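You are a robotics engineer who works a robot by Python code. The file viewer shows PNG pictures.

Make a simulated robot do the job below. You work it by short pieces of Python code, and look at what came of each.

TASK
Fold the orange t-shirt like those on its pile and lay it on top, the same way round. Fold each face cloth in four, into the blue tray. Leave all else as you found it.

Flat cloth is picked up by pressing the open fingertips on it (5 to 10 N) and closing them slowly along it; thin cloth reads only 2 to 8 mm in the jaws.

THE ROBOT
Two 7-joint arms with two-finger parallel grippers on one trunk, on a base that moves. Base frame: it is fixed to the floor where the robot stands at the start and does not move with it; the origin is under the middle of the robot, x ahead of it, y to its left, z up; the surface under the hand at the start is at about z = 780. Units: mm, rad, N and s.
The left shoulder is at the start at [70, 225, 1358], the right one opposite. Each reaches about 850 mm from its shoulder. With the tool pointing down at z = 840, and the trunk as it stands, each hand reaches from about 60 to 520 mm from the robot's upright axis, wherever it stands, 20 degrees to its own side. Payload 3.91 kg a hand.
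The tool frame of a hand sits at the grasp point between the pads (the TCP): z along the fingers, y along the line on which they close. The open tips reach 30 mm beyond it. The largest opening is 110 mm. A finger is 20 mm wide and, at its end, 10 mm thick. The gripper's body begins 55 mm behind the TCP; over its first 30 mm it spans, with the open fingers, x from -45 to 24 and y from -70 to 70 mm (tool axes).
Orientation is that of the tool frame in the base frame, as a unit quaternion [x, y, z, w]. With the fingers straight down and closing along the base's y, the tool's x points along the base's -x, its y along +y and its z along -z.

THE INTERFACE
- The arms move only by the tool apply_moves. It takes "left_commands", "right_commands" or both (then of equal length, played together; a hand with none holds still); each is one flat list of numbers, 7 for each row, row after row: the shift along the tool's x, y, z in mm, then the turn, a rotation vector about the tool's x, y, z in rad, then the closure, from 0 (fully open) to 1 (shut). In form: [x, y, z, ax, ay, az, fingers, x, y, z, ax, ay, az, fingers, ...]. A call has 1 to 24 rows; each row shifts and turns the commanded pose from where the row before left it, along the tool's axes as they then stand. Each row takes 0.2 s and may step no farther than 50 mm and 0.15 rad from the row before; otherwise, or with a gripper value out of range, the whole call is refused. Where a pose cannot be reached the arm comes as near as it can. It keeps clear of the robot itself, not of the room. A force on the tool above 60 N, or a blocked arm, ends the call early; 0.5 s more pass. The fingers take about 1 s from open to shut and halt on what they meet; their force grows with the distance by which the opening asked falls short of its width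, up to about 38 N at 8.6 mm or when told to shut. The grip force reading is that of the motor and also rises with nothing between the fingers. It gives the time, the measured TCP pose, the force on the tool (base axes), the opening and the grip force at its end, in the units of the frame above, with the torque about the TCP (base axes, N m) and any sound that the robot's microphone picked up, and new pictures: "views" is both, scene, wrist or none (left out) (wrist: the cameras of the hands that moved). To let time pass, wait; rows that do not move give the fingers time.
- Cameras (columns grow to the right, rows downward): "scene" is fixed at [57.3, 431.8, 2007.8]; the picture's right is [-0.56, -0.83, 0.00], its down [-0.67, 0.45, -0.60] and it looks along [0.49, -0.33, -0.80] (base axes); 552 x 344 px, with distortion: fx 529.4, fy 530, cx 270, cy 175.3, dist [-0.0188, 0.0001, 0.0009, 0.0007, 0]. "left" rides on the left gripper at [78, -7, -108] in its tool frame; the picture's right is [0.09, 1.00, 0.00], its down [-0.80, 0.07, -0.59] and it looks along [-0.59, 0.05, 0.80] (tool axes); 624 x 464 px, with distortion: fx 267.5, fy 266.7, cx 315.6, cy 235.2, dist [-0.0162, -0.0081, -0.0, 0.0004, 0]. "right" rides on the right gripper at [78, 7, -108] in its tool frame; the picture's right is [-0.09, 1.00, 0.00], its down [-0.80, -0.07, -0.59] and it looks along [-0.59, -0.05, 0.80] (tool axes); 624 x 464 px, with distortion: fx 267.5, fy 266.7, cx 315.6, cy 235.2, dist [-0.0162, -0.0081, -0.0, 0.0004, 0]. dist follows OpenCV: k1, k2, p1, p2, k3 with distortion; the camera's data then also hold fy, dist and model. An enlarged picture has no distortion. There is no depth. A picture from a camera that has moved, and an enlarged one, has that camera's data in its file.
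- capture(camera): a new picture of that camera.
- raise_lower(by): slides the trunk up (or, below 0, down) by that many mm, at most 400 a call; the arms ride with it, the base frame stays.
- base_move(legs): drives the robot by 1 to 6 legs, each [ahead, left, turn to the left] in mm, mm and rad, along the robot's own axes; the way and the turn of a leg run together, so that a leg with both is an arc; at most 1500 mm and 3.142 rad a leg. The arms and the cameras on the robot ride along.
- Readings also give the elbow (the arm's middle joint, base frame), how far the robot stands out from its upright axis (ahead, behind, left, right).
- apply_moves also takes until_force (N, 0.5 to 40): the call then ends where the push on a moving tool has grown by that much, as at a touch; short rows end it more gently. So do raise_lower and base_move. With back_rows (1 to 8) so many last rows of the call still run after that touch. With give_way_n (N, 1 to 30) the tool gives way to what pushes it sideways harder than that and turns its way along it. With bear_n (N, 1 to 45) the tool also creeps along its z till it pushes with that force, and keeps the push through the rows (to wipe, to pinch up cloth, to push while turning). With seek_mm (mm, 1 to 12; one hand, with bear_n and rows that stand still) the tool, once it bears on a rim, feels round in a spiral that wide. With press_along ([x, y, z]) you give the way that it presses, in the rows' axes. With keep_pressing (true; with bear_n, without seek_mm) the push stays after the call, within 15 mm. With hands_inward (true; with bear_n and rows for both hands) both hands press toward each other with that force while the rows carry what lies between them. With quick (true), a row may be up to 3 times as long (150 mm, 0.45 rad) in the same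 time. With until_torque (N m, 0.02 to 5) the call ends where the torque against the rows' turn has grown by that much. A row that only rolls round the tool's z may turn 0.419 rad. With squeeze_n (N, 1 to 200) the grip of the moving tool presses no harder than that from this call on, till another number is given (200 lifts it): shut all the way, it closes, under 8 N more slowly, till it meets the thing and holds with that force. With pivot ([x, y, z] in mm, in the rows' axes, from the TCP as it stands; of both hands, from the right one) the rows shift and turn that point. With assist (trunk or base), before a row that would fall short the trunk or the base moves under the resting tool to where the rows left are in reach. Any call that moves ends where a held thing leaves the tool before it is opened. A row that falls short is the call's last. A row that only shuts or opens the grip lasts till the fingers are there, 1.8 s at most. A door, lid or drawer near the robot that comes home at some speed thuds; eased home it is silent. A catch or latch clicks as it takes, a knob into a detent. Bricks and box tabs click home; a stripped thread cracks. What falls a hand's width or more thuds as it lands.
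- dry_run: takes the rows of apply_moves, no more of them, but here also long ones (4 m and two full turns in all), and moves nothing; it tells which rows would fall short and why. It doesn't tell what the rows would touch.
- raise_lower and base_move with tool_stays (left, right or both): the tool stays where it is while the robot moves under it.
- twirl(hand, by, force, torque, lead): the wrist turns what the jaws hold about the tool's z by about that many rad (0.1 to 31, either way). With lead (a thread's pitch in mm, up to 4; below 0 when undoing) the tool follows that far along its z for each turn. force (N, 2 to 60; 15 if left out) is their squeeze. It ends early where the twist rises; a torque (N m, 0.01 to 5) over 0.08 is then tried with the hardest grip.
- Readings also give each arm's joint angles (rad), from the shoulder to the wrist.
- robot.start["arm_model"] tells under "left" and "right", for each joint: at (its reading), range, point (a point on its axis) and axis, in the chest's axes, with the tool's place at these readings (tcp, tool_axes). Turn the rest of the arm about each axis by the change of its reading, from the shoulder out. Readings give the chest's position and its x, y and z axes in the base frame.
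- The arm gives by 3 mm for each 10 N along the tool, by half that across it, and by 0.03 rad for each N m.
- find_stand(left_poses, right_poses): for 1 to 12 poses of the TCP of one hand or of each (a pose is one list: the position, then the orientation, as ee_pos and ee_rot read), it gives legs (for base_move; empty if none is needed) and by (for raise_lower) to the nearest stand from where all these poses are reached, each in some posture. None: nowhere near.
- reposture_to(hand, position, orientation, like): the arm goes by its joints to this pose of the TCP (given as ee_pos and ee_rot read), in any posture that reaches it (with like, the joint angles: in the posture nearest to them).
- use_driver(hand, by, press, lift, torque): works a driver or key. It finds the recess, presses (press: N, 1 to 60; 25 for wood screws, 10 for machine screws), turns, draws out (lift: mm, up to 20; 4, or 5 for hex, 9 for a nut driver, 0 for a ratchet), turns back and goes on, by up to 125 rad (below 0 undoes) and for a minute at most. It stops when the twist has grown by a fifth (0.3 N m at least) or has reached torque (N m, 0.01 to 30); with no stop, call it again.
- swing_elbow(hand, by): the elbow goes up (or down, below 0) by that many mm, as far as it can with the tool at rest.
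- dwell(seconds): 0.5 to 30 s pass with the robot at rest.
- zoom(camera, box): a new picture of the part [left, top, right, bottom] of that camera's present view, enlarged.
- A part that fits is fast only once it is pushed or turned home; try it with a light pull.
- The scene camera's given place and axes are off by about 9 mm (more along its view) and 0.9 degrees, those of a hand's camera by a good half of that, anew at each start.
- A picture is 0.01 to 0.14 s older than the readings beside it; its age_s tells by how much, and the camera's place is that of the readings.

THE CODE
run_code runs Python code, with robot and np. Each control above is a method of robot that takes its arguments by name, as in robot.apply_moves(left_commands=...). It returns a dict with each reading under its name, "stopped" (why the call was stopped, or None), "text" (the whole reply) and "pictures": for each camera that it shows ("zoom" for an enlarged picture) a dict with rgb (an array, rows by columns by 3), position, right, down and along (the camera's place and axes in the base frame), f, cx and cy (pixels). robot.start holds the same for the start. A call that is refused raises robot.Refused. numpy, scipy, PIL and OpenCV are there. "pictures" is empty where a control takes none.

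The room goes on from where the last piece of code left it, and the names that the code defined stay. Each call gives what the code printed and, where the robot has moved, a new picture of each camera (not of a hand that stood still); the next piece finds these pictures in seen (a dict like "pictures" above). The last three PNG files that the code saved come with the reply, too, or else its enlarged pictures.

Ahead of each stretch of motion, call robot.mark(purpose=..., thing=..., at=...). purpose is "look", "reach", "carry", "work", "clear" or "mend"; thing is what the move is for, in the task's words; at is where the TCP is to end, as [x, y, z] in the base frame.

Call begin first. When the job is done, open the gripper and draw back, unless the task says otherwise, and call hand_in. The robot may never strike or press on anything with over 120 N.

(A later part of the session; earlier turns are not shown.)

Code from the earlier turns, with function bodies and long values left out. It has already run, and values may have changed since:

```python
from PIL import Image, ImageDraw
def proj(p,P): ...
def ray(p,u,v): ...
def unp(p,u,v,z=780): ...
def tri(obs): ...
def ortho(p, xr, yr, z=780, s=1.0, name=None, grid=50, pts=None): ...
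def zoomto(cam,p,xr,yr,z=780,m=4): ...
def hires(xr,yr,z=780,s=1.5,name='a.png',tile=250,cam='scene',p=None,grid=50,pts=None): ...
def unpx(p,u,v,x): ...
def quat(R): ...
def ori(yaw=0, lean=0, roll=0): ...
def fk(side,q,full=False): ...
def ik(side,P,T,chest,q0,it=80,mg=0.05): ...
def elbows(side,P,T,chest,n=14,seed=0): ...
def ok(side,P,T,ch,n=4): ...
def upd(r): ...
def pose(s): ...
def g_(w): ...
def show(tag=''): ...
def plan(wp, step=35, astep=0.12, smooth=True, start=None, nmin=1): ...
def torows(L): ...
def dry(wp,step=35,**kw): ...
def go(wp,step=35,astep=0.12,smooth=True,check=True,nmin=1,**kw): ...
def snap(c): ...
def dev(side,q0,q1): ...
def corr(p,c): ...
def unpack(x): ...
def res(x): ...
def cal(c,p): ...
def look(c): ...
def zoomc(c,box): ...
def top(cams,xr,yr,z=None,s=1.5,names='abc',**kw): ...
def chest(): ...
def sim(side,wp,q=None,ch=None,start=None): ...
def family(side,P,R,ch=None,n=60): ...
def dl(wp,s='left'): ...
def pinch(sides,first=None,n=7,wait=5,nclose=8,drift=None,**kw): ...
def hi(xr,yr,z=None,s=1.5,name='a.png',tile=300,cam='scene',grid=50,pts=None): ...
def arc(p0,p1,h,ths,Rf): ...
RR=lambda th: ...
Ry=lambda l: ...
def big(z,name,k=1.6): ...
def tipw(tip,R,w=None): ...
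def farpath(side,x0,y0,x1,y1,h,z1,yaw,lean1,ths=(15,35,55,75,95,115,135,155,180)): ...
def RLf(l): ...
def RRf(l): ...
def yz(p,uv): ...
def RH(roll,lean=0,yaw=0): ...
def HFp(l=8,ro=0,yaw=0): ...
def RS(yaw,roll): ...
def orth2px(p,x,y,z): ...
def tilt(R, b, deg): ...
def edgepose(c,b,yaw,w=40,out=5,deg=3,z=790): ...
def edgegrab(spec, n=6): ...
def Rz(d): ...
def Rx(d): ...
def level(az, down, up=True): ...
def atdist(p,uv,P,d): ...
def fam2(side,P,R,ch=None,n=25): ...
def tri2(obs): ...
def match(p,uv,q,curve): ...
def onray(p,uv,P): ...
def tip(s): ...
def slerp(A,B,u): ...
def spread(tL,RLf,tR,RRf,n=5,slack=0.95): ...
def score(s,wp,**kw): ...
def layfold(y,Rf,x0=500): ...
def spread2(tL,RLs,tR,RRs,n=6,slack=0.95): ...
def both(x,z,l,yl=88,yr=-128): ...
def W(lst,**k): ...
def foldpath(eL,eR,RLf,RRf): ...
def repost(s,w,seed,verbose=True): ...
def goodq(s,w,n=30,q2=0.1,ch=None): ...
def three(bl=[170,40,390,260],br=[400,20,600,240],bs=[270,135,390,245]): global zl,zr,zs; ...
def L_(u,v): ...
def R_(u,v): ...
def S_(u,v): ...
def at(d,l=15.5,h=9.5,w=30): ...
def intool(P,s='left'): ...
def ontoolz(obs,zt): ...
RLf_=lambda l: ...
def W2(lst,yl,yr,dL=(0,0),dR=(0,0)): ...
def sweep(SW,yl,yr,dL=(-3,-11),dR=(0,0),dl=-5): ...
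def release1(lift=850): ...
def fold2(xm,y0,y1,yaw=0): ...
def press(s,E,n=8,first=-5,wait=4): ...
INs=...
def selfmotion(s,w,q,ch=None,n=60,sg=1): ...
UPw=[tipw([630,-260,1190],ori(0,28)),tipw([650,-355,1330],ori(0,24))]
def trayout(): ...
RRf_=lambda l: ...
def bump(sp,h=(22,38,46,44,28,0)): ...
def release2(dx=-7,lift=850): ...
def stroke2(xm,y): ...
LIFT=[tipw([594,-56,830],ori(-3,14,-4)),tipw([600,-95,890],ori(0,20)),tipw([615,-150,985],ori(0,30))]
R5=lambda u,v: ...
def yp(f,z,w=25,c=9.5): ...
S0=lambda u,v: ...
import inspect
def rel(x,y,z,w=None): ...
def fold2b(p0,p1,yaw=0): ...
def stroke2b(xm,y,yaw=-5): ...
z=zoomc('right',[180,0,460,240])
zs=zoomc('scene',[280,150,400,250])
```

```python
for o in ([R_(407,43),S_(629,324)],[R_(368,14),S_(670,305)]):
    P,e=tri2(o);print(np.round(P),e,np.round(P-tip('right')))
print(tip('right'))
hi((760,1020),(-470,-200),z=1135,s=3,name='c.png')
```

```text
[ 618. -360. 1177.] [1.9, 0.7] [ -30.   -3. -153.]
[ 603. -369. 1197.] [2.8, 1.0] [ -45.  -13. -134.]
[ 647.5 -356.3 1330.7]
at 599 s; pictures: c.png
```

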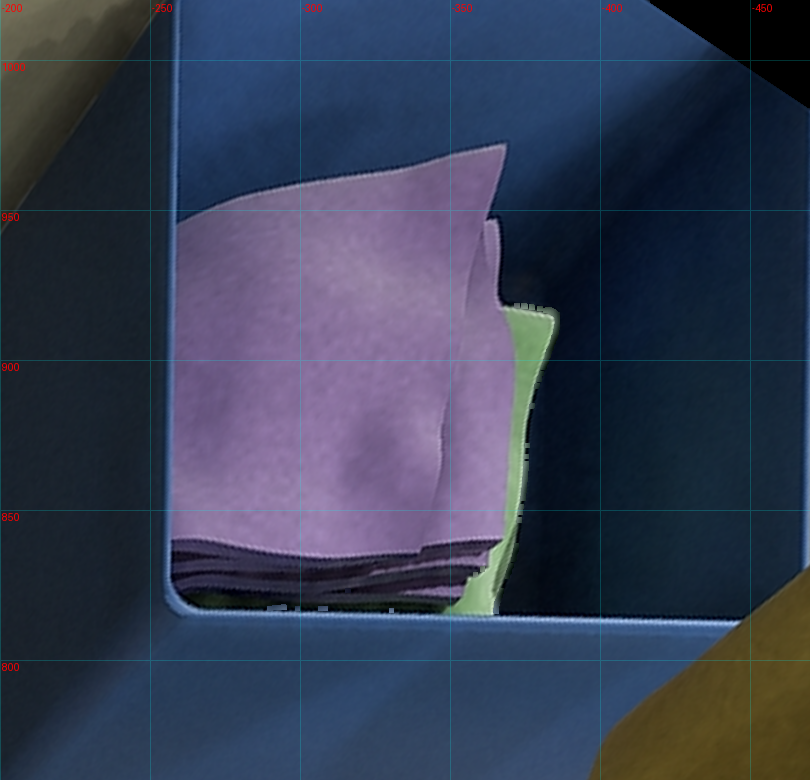

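```python
def onplane(o,axis,val):
    p,u,v=o;d=p['along']*1.0 if False else None
    P0=unp(p,u,v,1000.);P1=unp(p,u,v,1300.);P0=np.array(P0);P1=np.array(P1);t=(val-P0[axis])/(P1[axis]-P0[axis]);return P0+t*(P1-P0)
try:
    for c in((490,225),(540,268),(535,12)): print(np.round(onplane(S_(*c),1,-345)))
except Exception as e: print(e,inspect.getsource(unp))
robot.mark(purpose='carry',thing='yellow face cloth',at=[775,-356,1358])
upd(robot.base_move(legs=[[140,0,0]]))
show();print(tip('right'))
```

```text
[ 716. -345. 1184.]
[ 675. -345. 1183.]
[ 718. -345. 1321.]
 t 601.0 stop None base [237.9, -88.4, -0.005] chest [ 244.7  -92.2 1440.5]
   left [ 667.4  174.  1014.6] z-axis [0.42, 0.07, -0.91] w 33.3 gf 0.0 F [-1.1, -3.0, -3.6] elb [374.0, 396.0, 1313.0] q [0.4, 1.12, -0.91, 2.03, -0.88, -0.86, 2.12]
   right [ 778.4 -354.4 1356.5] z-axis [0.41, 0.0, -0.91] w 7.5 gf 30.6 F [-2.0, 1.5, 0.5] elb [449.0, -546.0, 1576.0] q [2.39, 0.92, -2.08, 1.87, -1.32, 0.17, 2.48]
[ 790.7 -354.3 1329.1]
at 601 s; pictures: scene, right, left
```

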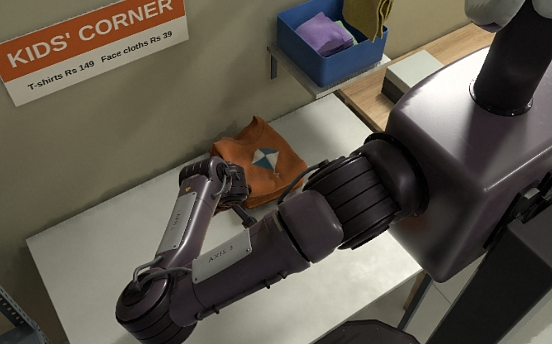

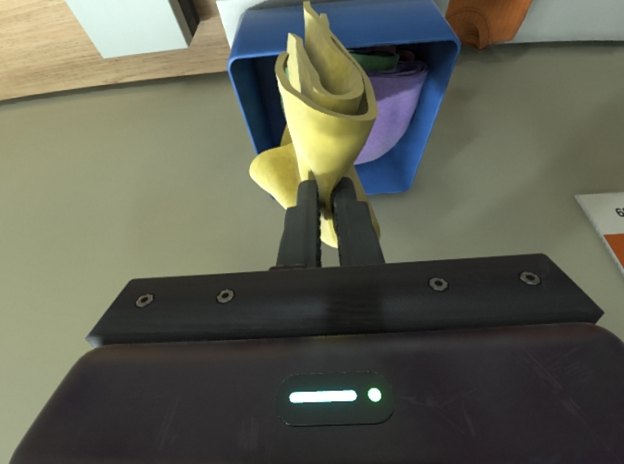

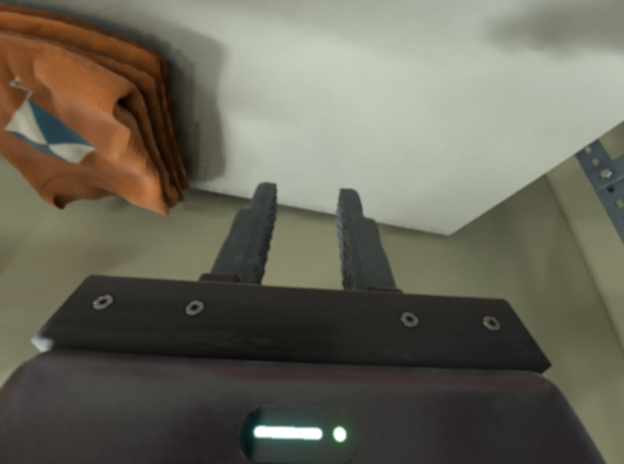

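```python
zr=zoomc('right',[330,20,470,130]);big(zr,'a.png',1.4)
zs=zoomc('scene',[285,5,365,65]);big(zs,'b.png',1.6)
```

```text
at 602 s; pictures: a.png, b.png
```

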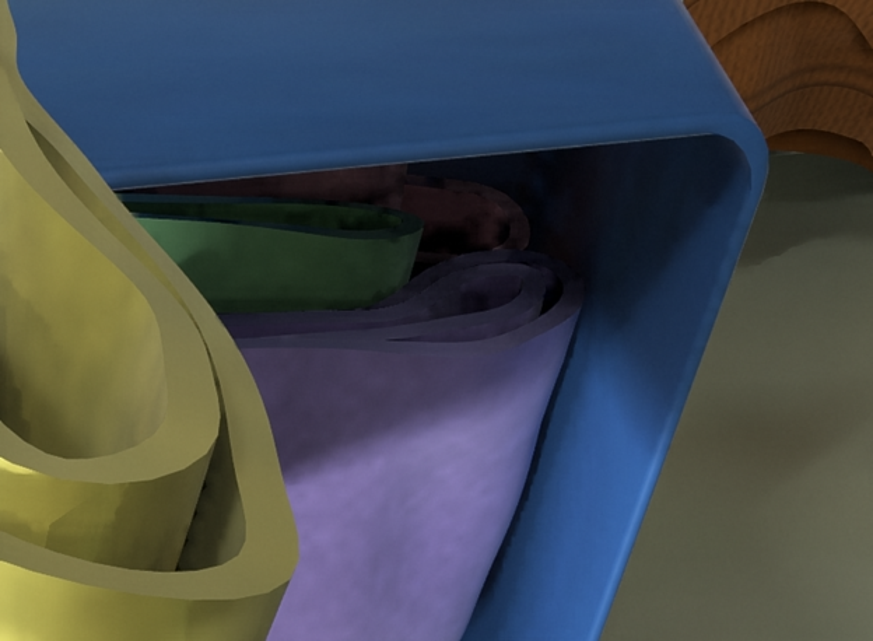

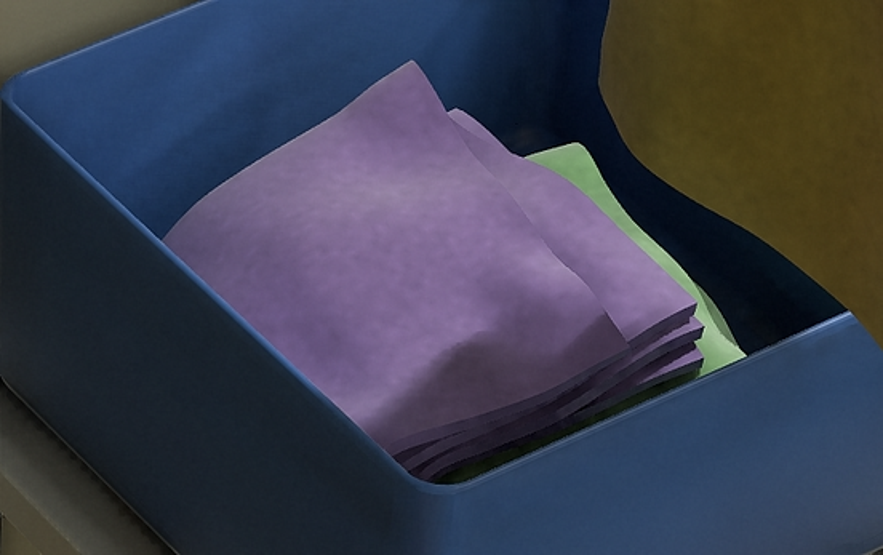

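```python
cur=[S_(*c)[1:] for c in [(385,447),(420,432),(470,415),(530,395),(580,370),(628,345)]]
for c in [(500,352),(440,356),(380,353),(310,350),(250,348)]:
    P,e=match(zr,R_(*c)[1:],zs,cur);print(c,np.round(P),round(e,1))
print(tri2([R_(748,145),S_(430,487)]))
for z in (1110,1120,1130): print(z,[np.round(unp(*S_(*c),z)) for c in((697,305),(455,108),(412,62),(580,145))])
```

```text
(500, 352) [ 837. -254. 1141.] 15.0
(440, 356) [ 845. -261. 1131.] 5.8
(380, 353) [ 845. -273. 1129.] 0.2
(310, 350) [ 842. -287. 1130.] 0.2
(250, 348) [ 840. -299. 1130.] 0.3
(array([ 792.3, -231.6, 1169. ]), [8.0, 3.8])
1110 [array([ 861., -390., 1110.]), array([ 972., -388., 1110.]), array([ 997., -391., 1110.]), array([ 937., -408., 1110.])]
1120 [array([ 852., -381., 1120.]), array([ 962., -379., 1120.]), array([ 986., -382., 1120.]), array([ 928., -399., 1120.])]
1130 [array([ 843., -371., 1130.]), array([ 952., -370., 1130.]), array([ 976., -373., 1130.]), array([ 918., -389., 1130.])]
at 602 s; pictures: none, as the robot has not moved
```

```python
IN=[tipw([825,-360,1342],ori(0,22,-1)),tipw([865,-365,1340],ori(0,18,-4)),tipw([891,-367,1318],ori(0,15,-10)),tipw([892,-367,1294],ori(0,14,-14))]
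LAY=[tipw([892,y,z],ori(0,l,r)) for y,z,l,r in((-362,1275,13,-14),(-345,1254,12,-14),(-321,1225,12,-13),(-301,1197,12,-10),(-289,1177,12,-6),(-276,1166,12,-4))]
print(dry({'right':IN+LAY},step=30))
robot.mark(purpose='carry',thing='yellow face cloth',at=list(LAY[-1][0]))
go({'right':IN},step=22)
show();print(tip('right'))
zr=zoomc('right',[150,0,480,260]);big(zr,'a.png',1.4)
zs=zoomc('scene',[275,0,395,80]);big(zs,'b.png',1.6)
```

```text
every row is in reach
 t 604.0 stop None base [237.8, -88.4, -0.005] chest [ 243.6  -91.7 1440. ]
   left [ 665.8  174.3 1015.2] z-axis [0.42, 0.07, -0.91] w 33.3 gf 0.0 F [-1.2, -1.6, -2.4] elb [374.0, 397.0, 1313.0] q [0.39, 1.13, -0.91, 2.03, -0.88, -0.86, 2.12]
   right [ 883.1 -359.7 1323.4] z-axis [0.24, -0.23, -0.94] w 7.5 gf 30.6 F [0.1, 0.2, 0.7] elb [550.0, -420.0, 1586.0] q [2.15, 0.4, -2.22, 1.18, -1.36, 0.3, 2.21]
[ 890.4 -366.7 1295.2]
at 604 s; pictures: scene, right, a.png, b.png
```

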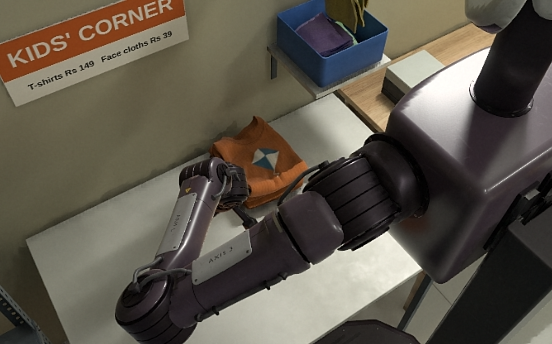

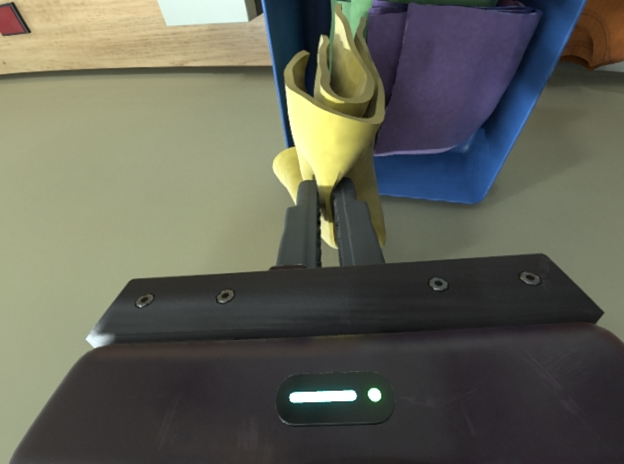

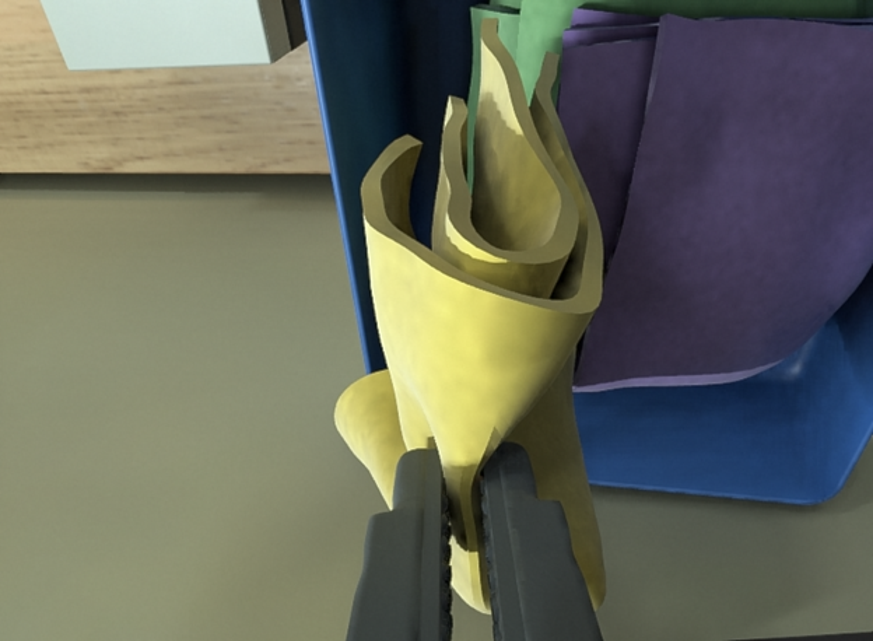

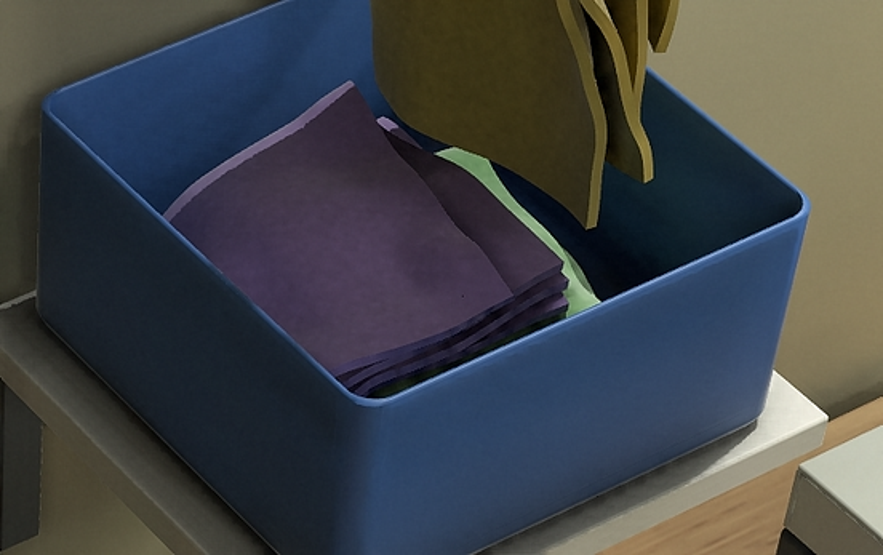

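```python
for nm,o in (('L1',[R_(551,54),S_(591,227)]),('L2',[R_(489,19),S_(647,181)]),('L4',[R_(412,138),S_(660,51)]),('purple L3',[R_(566,44),S_(562,261)]),('purple L4',[R_(664,16),S_(513,295)]),('purple far',[R_(578,386),S_(351,82)])):
    P,e=tri2(o);print(nm,np.round(P),e)
for y in(-365,-375,-385):
  print([np.round(onplane(S_(*c),1,y)) for c in((385,100),(420,135),(490,158))])
```

```text
L1 [ 833. -367. 1157.] [9.0, 6.0]
L2 [ 821. -381. 1178.] [6.2, 3.7]
L4 [ 838. -395. 1217.] [4.4, 2.6]
purple L3 [ 836. -362. 1141.] [1.4, 1.0]
purple L4 [ 830. -333. 1143.] [2.8, 1.9]
purple far [ 949. -348. 1158.] [3.4, 3.5]
[array([ 946., -365., 1143.]), array([ 924., -365., 1141.]), array([ 884., -365., 1155.])]
[array([ 957., -375., 1132.]), array([ 935., -375., 1130.]), array([ 894., -375., 1144.])]
[array([ 968., -385., 1121.]), array([ 945., -385., 1119.]), array([ 905., -385., 1134.])]
at 604 s; pictures: none, as the robot has not moved
```

```python
LAY=[tipw([892,y,z],ori(0,l,r)) for y,z,l,r in((-364,1279,16,-14),(-346,1260,15,-14),(-322,1233,14,-13),(-301,1206,13,-10),(-288,1184,12,-7))]
go({'right':LAY},step=14)
show();print(tip('right'))
zr=zoomc('right',[60,0,480,280]);big(zr,'a.png',1.4)
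zs=zoomc('scene',[275,0,395,80]);big(zs,'b.png',1.6)
```

```text
t 608.4 stop None base [237.8, -88.5, -0.005] chest [ 243.6  -91.3 1440.8]
   left [ 665.9  174.7 1014.9] z-axis [0.42, 0.07, -0.91] w 33.3 gf 0.0 F [-1.6, -1.9, -2.6] elb [374.0, 397.0, 1313.0] q [0.39, 1.12, -0.91, 2.03, -0.88, -0.86, 2.12]
   right [ 885.7 -284.8 1211.8] z-axis [0.21, -0.13, -0.97] w 7.5 gf 30.6 F [-1.5, 0.1, 1.9] elb [583.0, -399.0, 1530.0] q [1.92, 0.33, -2.16, 1.17, -1.21, 0.24, 2.39]
[ 892.  -288.6 1182.7]
at 608 s; pictures: scene, right, a.png, b.png
```

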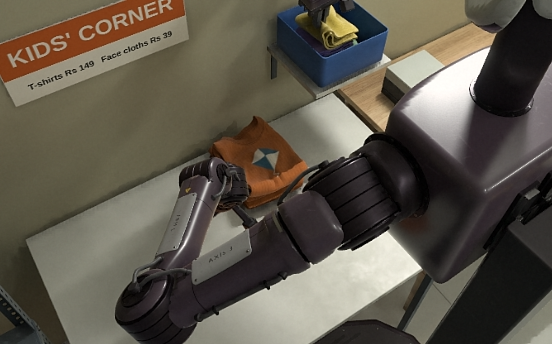

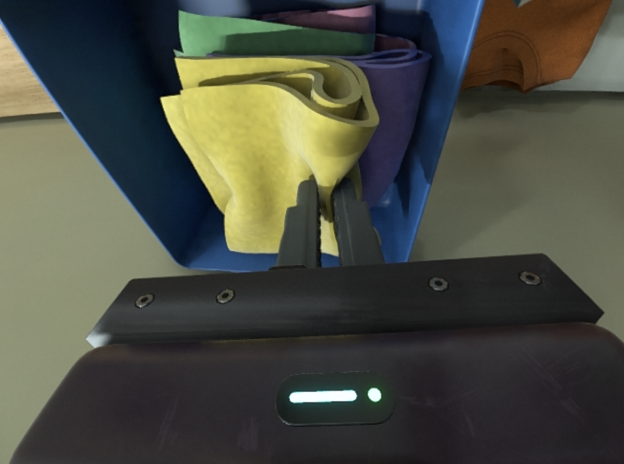

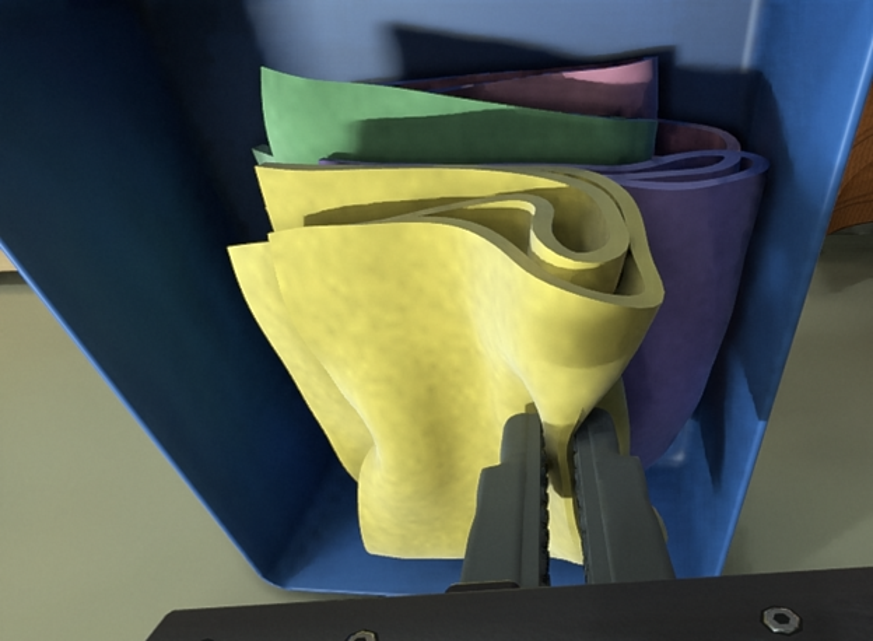

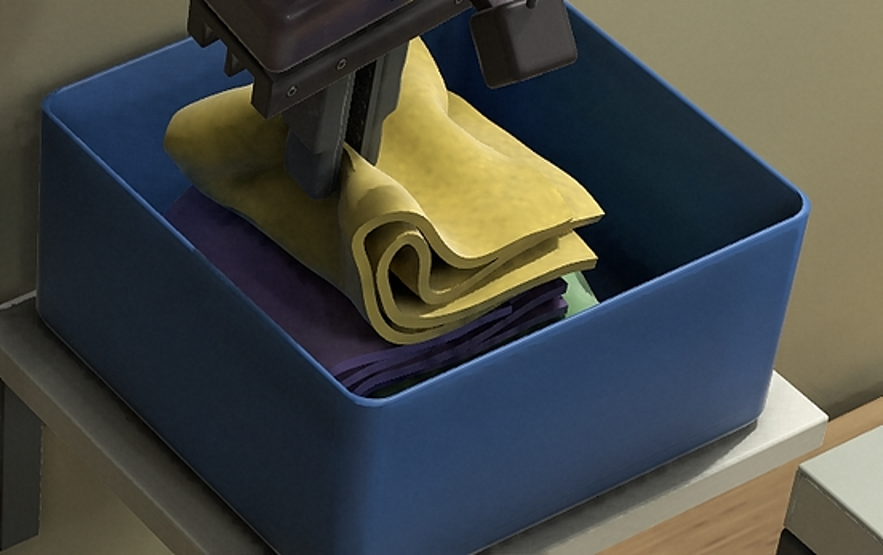

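```python
go({'right':[tipw([892,-278,1170],ori(0,12,-6)),tipw([892,-269,1158],ori(0,12,-5))]},step=7)
show();print(tip('right'))
zr=zoomc('right',[60,0,480,280]);big(zr,'a.png',1.4)
zs=zoomc('scene',[275,0,395,80]);big(zs,'b.png',1.6)
```

```text
t 609.7 stop None base [237.8, -88.4, -0.005] chest [ 243.6  -91.  1440.8]
   left [ 666.   174.8 1014.8] z-axis [0.42, 0.07, -0.91] w 33.3 gf 0.1 F [-1.7, -1.8, -3.1] elb [374.0, 396.0, 1313.0] q [0.39, 1.12, -0.91, 2.03, -0.88, -0.86, 2.12]
   right [ 885.5 -266.  1187.5] z-axis [0.21, -0.08, -0.98] w 7.3 gf 29.8 F [0.1, 0.0, 1.1] elb [588.0, -396.0, 1515.0] q [1.87, 0.32, -2.13, 1.16, -1.17, 0.23, 2.42]
[ 891.7 -268.5 1158.2]
at 610 s; pictures: scene, right, a.png, b.png
```

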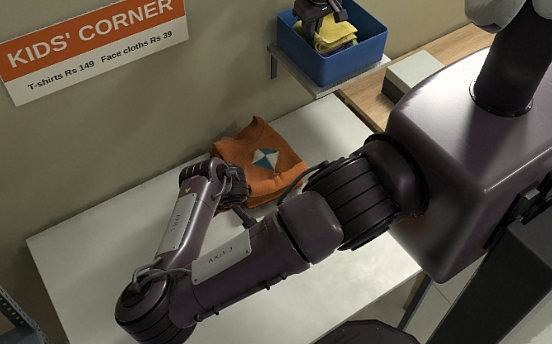

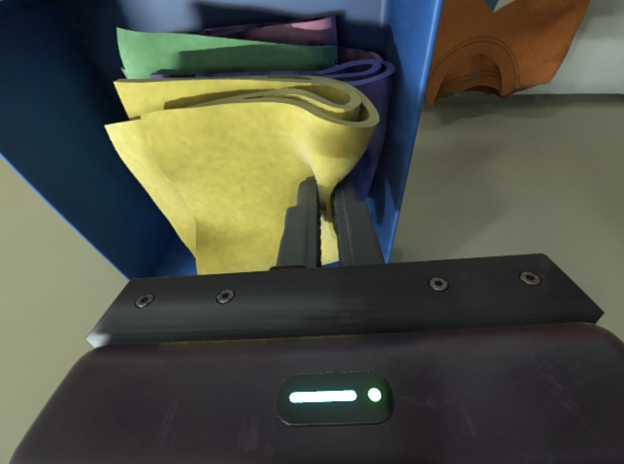

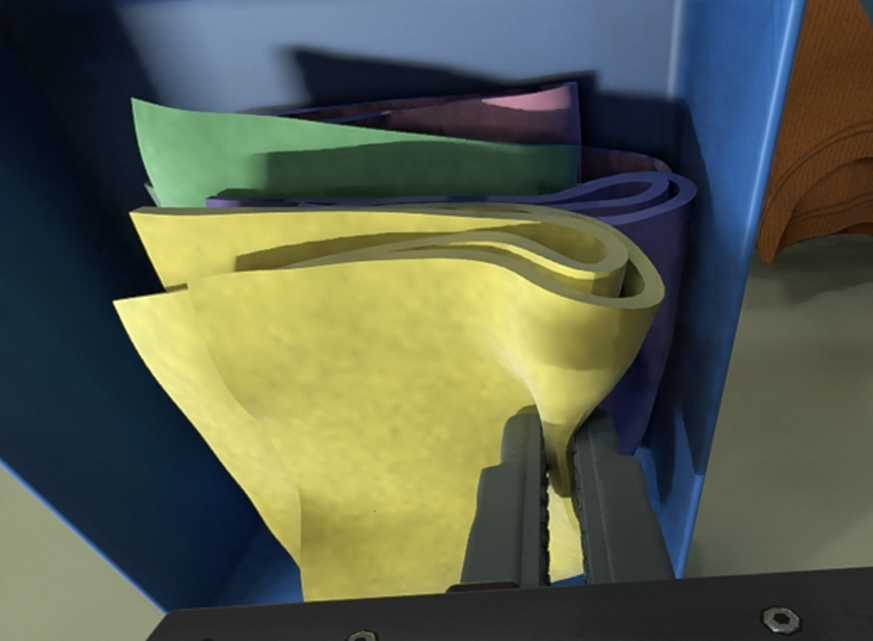

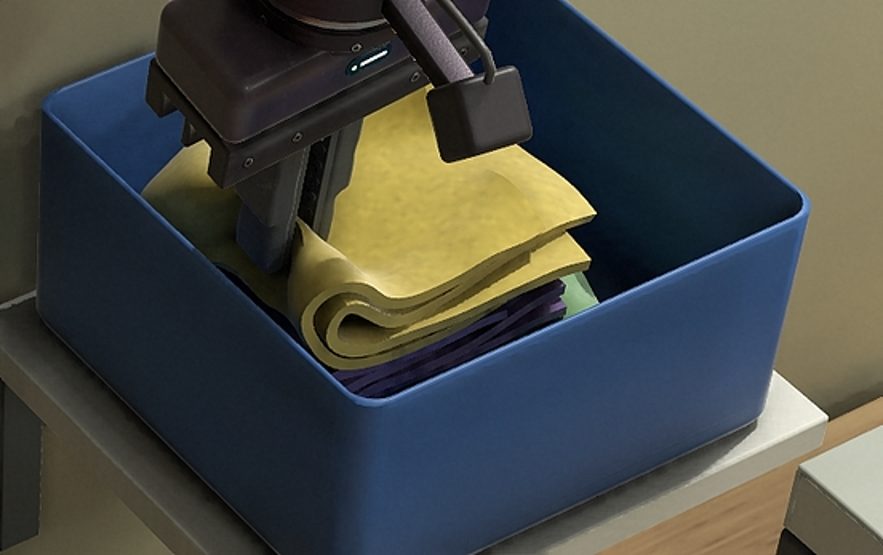

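```python
t=tip('right');R=pose('right')[1]
wp={'right':[tipw(t+[0,0,0],R,12),tipw(t+[0,0,2],R,22),tipw(t+[0,0,8],R,28),tipw(t+[-2,0,45],R,28)]}
robot.mark(purpose='clear',thing='yellow face cloth',at=[862,-300,1325])
go(wp,step=9,nmin=2)
go({'right':[tipw([884,-285,1245],ori(0,14,-2),32),tipw([868,-302,1295],ori(0,16),36)]},step=25)
show();print(tip('right'))
zr=zoomc('right',[150,0,480,260]);big(zr,'a.png',1.4)
zs=zoomc('scene',[275,0,395,80]);big(zs,'b.png',1.6)
```

```text
t 613.0 stop None base [237.8, -88.5, -0.005] chest [ 243.8  -91.2 1440.8]
   left [ 666.5  174.7 1014.7] z-axis [0.42, 0.07, -0.91] w 33.3 gf 0.1 F [-1.8, -1.2, -3.3] elb [374.0, 396.0, 1313.0] q [0.4, 1.12, -0.91, 2.03, -0.88, -0.86, 2.11]
   right [ 860.5 -302.3 1323. ] z-axis [0.28, 0.0, -0.96] w 36.4 gf 0.1 F [0.0, 1.6, 1.0] elb [535.0, -458.0, 1578.0] q [2.15, 0.55, -2.06, 1.38, -1.28, 0.31, 2.39]
[ 868.8 -302.2 1294.2]
at 613 s; pictures: scene, right, a.png, b.png
```

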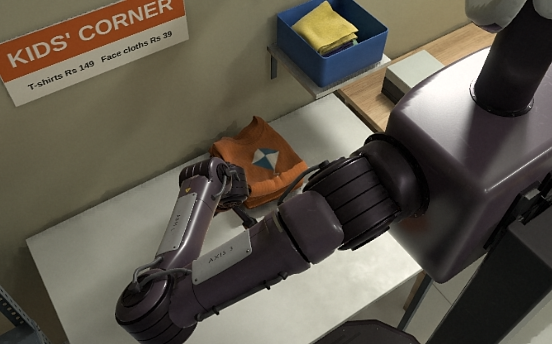

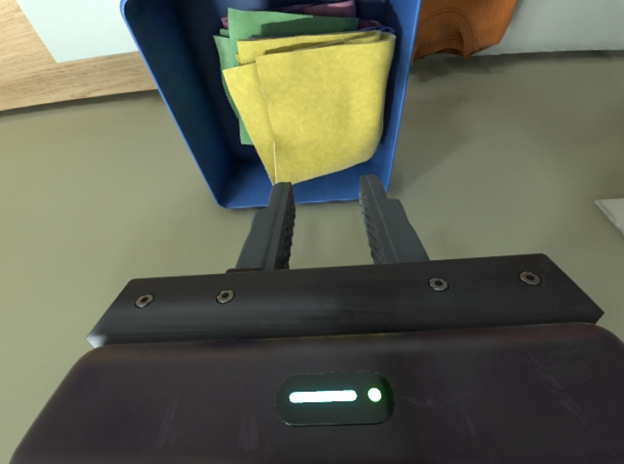

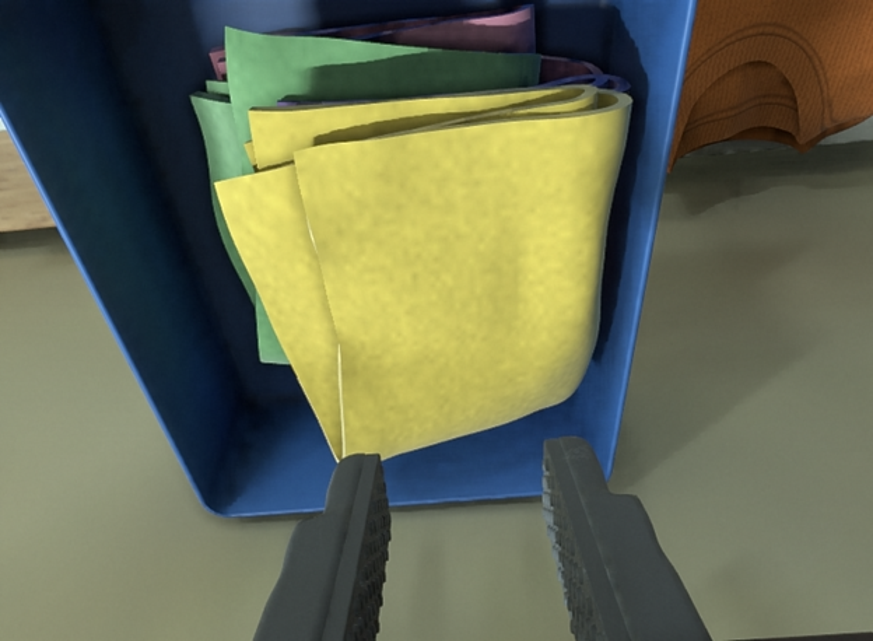

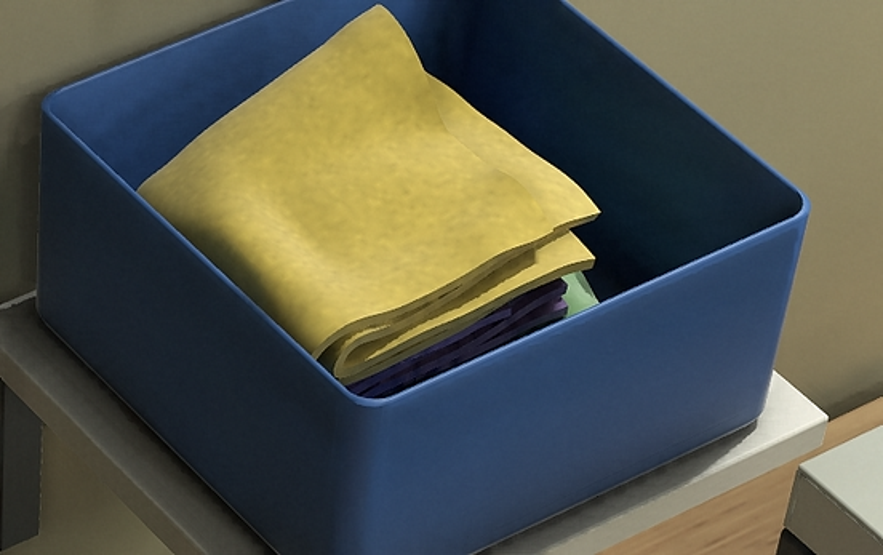

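```python
for nm,o in (('L3 near',[R_(216,183),S_(600,213)]),('L4 near',[R_(294,151),S_(555,229)]),('L1 near',[R_(249,110),S_(594,262)]),('far',[R_(343,468),S_(379,5)]),('farnose',[R_(570,398),S_(150,178)]),('rim far',[R_(214,514),S_(447,-62)])):
    P,e=tri2(o);print(nm,np.round(P),e)
cur=[S_(*c)[1:] for c in [(312,356),(335,332),(370,317),(420,302),(460,277),(510,250),(555,229)]]
for c in [(615,108),(570,113),(500,122),(430,133),(360,141)]:
    P,e=match(zr,R_(*c)[1:],zs,cur);print(c,np.round(P),round(e,1))
```

```text
L3 near [ 846. -386. 1146.] [3.8, 2.8]
L4 near [ 834. -352. 1161.] [4.5, 3.2]
L1 near [ 826. -367. 1145.] [3.6, 2.4]
far [ 949. -357. 1189.] [3.5, 3.7]
farnose [ 946. -252. 1157.] [3.5, 3.9]
rim far [1017. -452. 1142.] [1.0, 1.3]
(615, 108) [ 835. -243. 1153.] 6.3
(570, 113) [ 835. -258. 1157.] 0.3
(500, 122) [ 836. -281. 1154.] 0.2
(430, 133) [ 838. -305. 1151.] 0.3
(360, 141) [ 837. -329. 1156.] 0.5
at 613 s; pictures: none, as the robot has not moved
```

```python
robot.mark(purpose='clear',thing='blue tray',at=[660,-302,1323])
upd(robot.base_move(legs=[[-200,0,0]]))
show()
p=look('scene')
s0=robot.start['pictures']['scene']['rgb']
Image.fromarray(np.vstack([s0,p['rgb']])).resize((1104,1376),Image.LANCZOS).save('a.png')
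zs=zoomc('scene',[195,100,325,220]);big(zs,'b.png',1.6)
zs=zoomc('scene',[260,0,480,140]);big(zs,'c.png',1.6)
```

```text
t 615.2 stop None base [33.7, -91.1, 0.0] chest [  37.7  -91.7 1440.9]
   left [ 461.7  173.4 1015.7] z-axis [0.42, 0.07, -0.91] w 33.3 gf 0.1 F [0.9, -2.8, -2.8] elb [172.0, 396.0, 1313.0] q [0.39, 1.12, -0.91, 2.03, -0.88, -0.86, 2.11]
   right [ 654.1 -304.4 1324.7] z-axis [0.28, 0.0, -0.96] w 36.4 gf 0.0 F [-2.0, 1.0, 0.3] elb [332.0, -459.0, 1578.0] q [2.15, 0.55, -2.06, 1.38, -1.28, 0.31, 2.39]
at 615 s; pictures: scene, right, left, a.png, b.png, c.png
```

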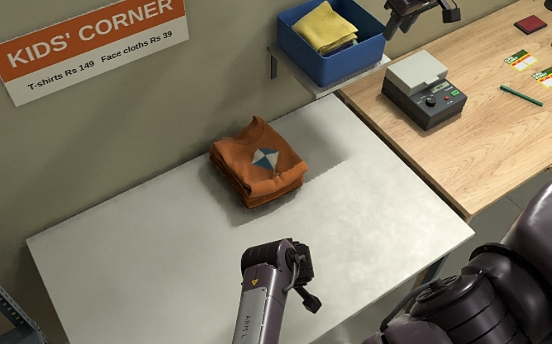

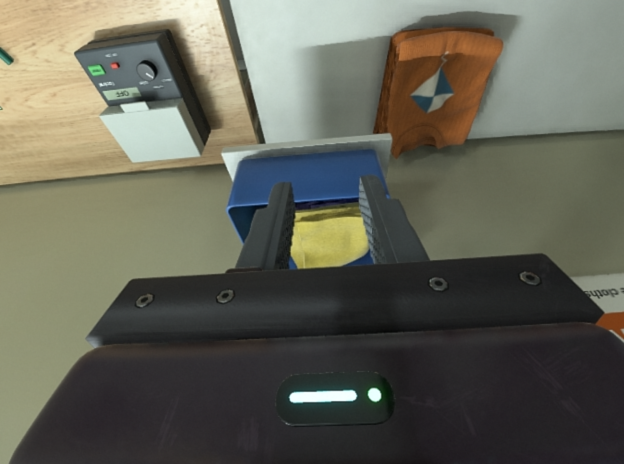

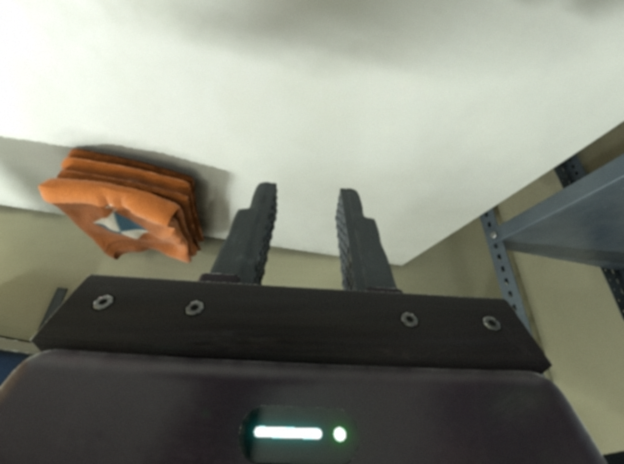

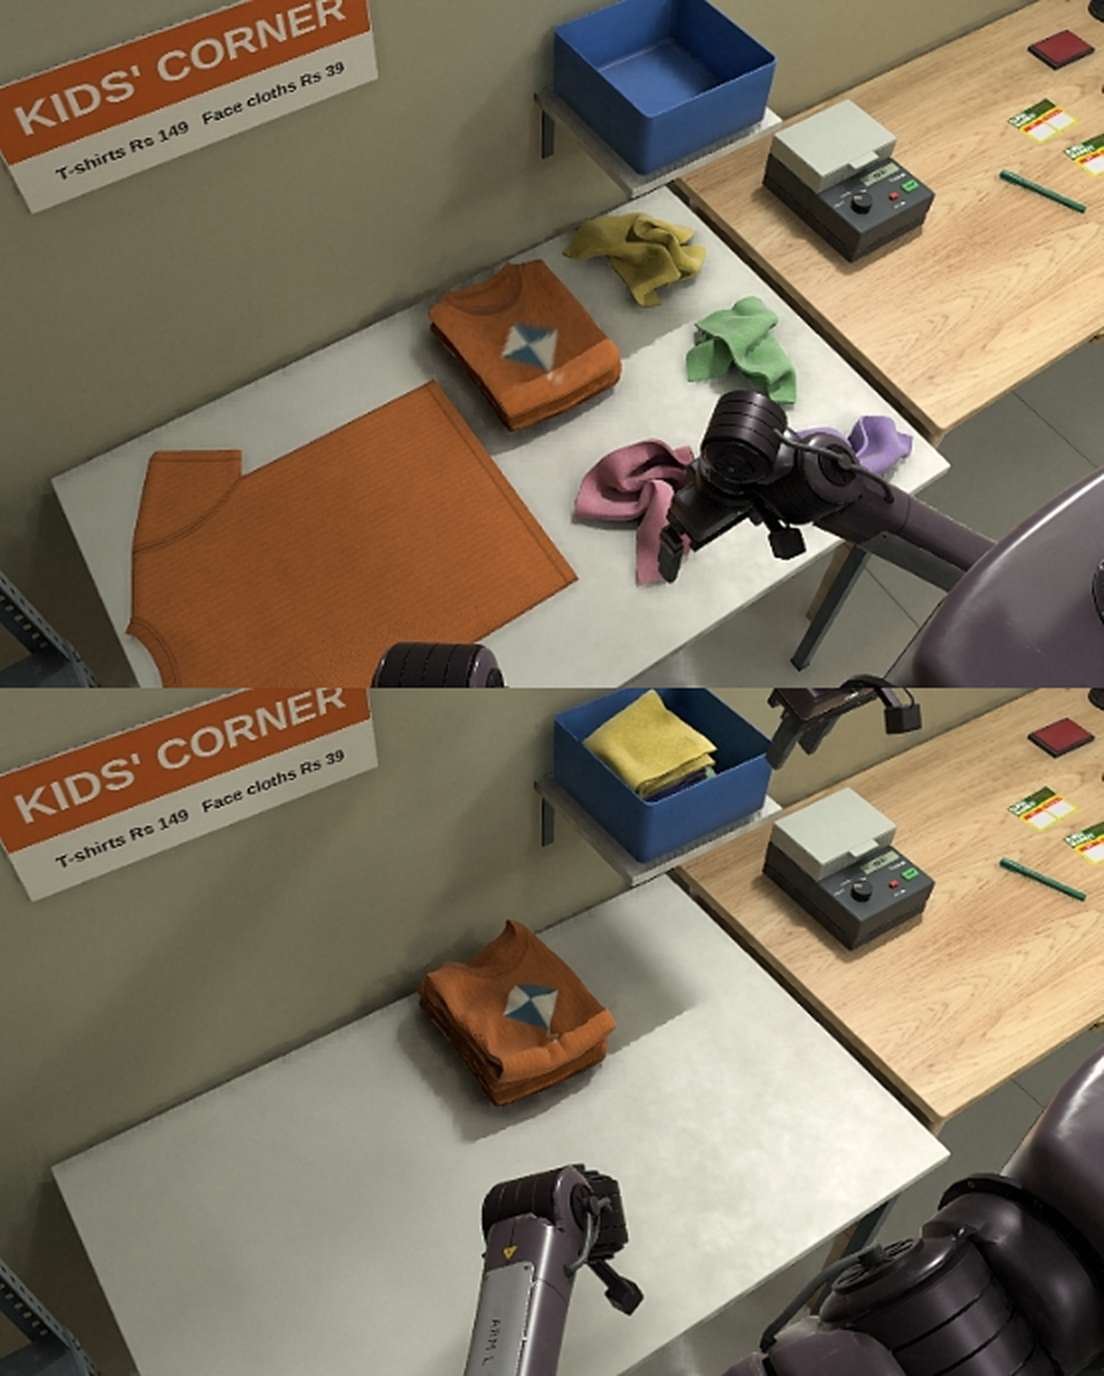

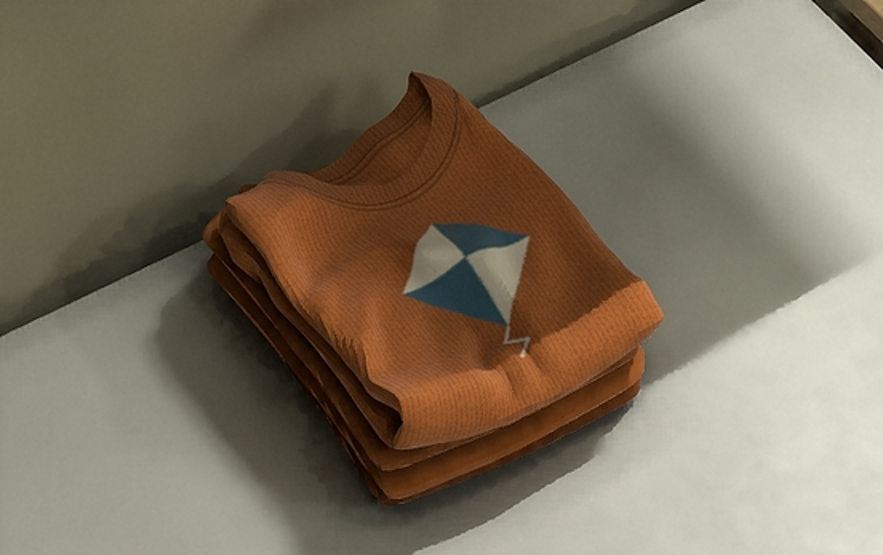

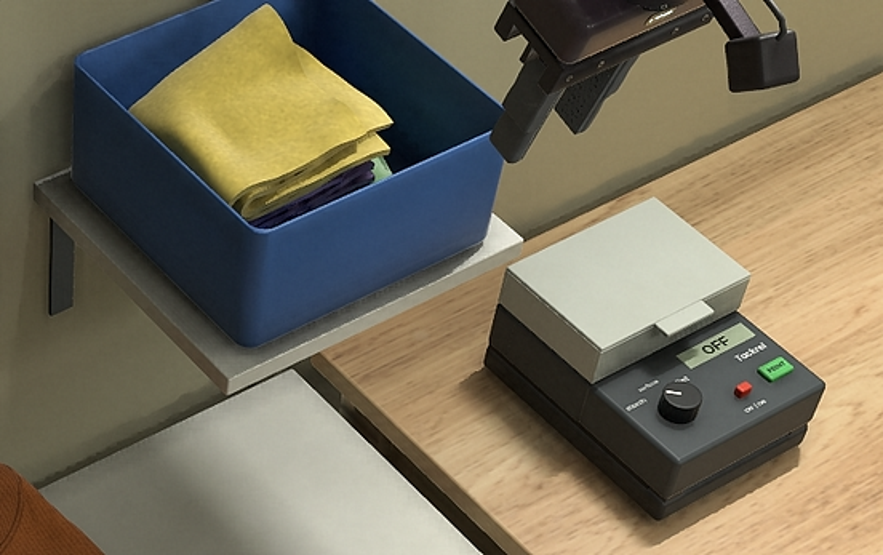

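Request:
hand_in()

```text
Handed in.
```

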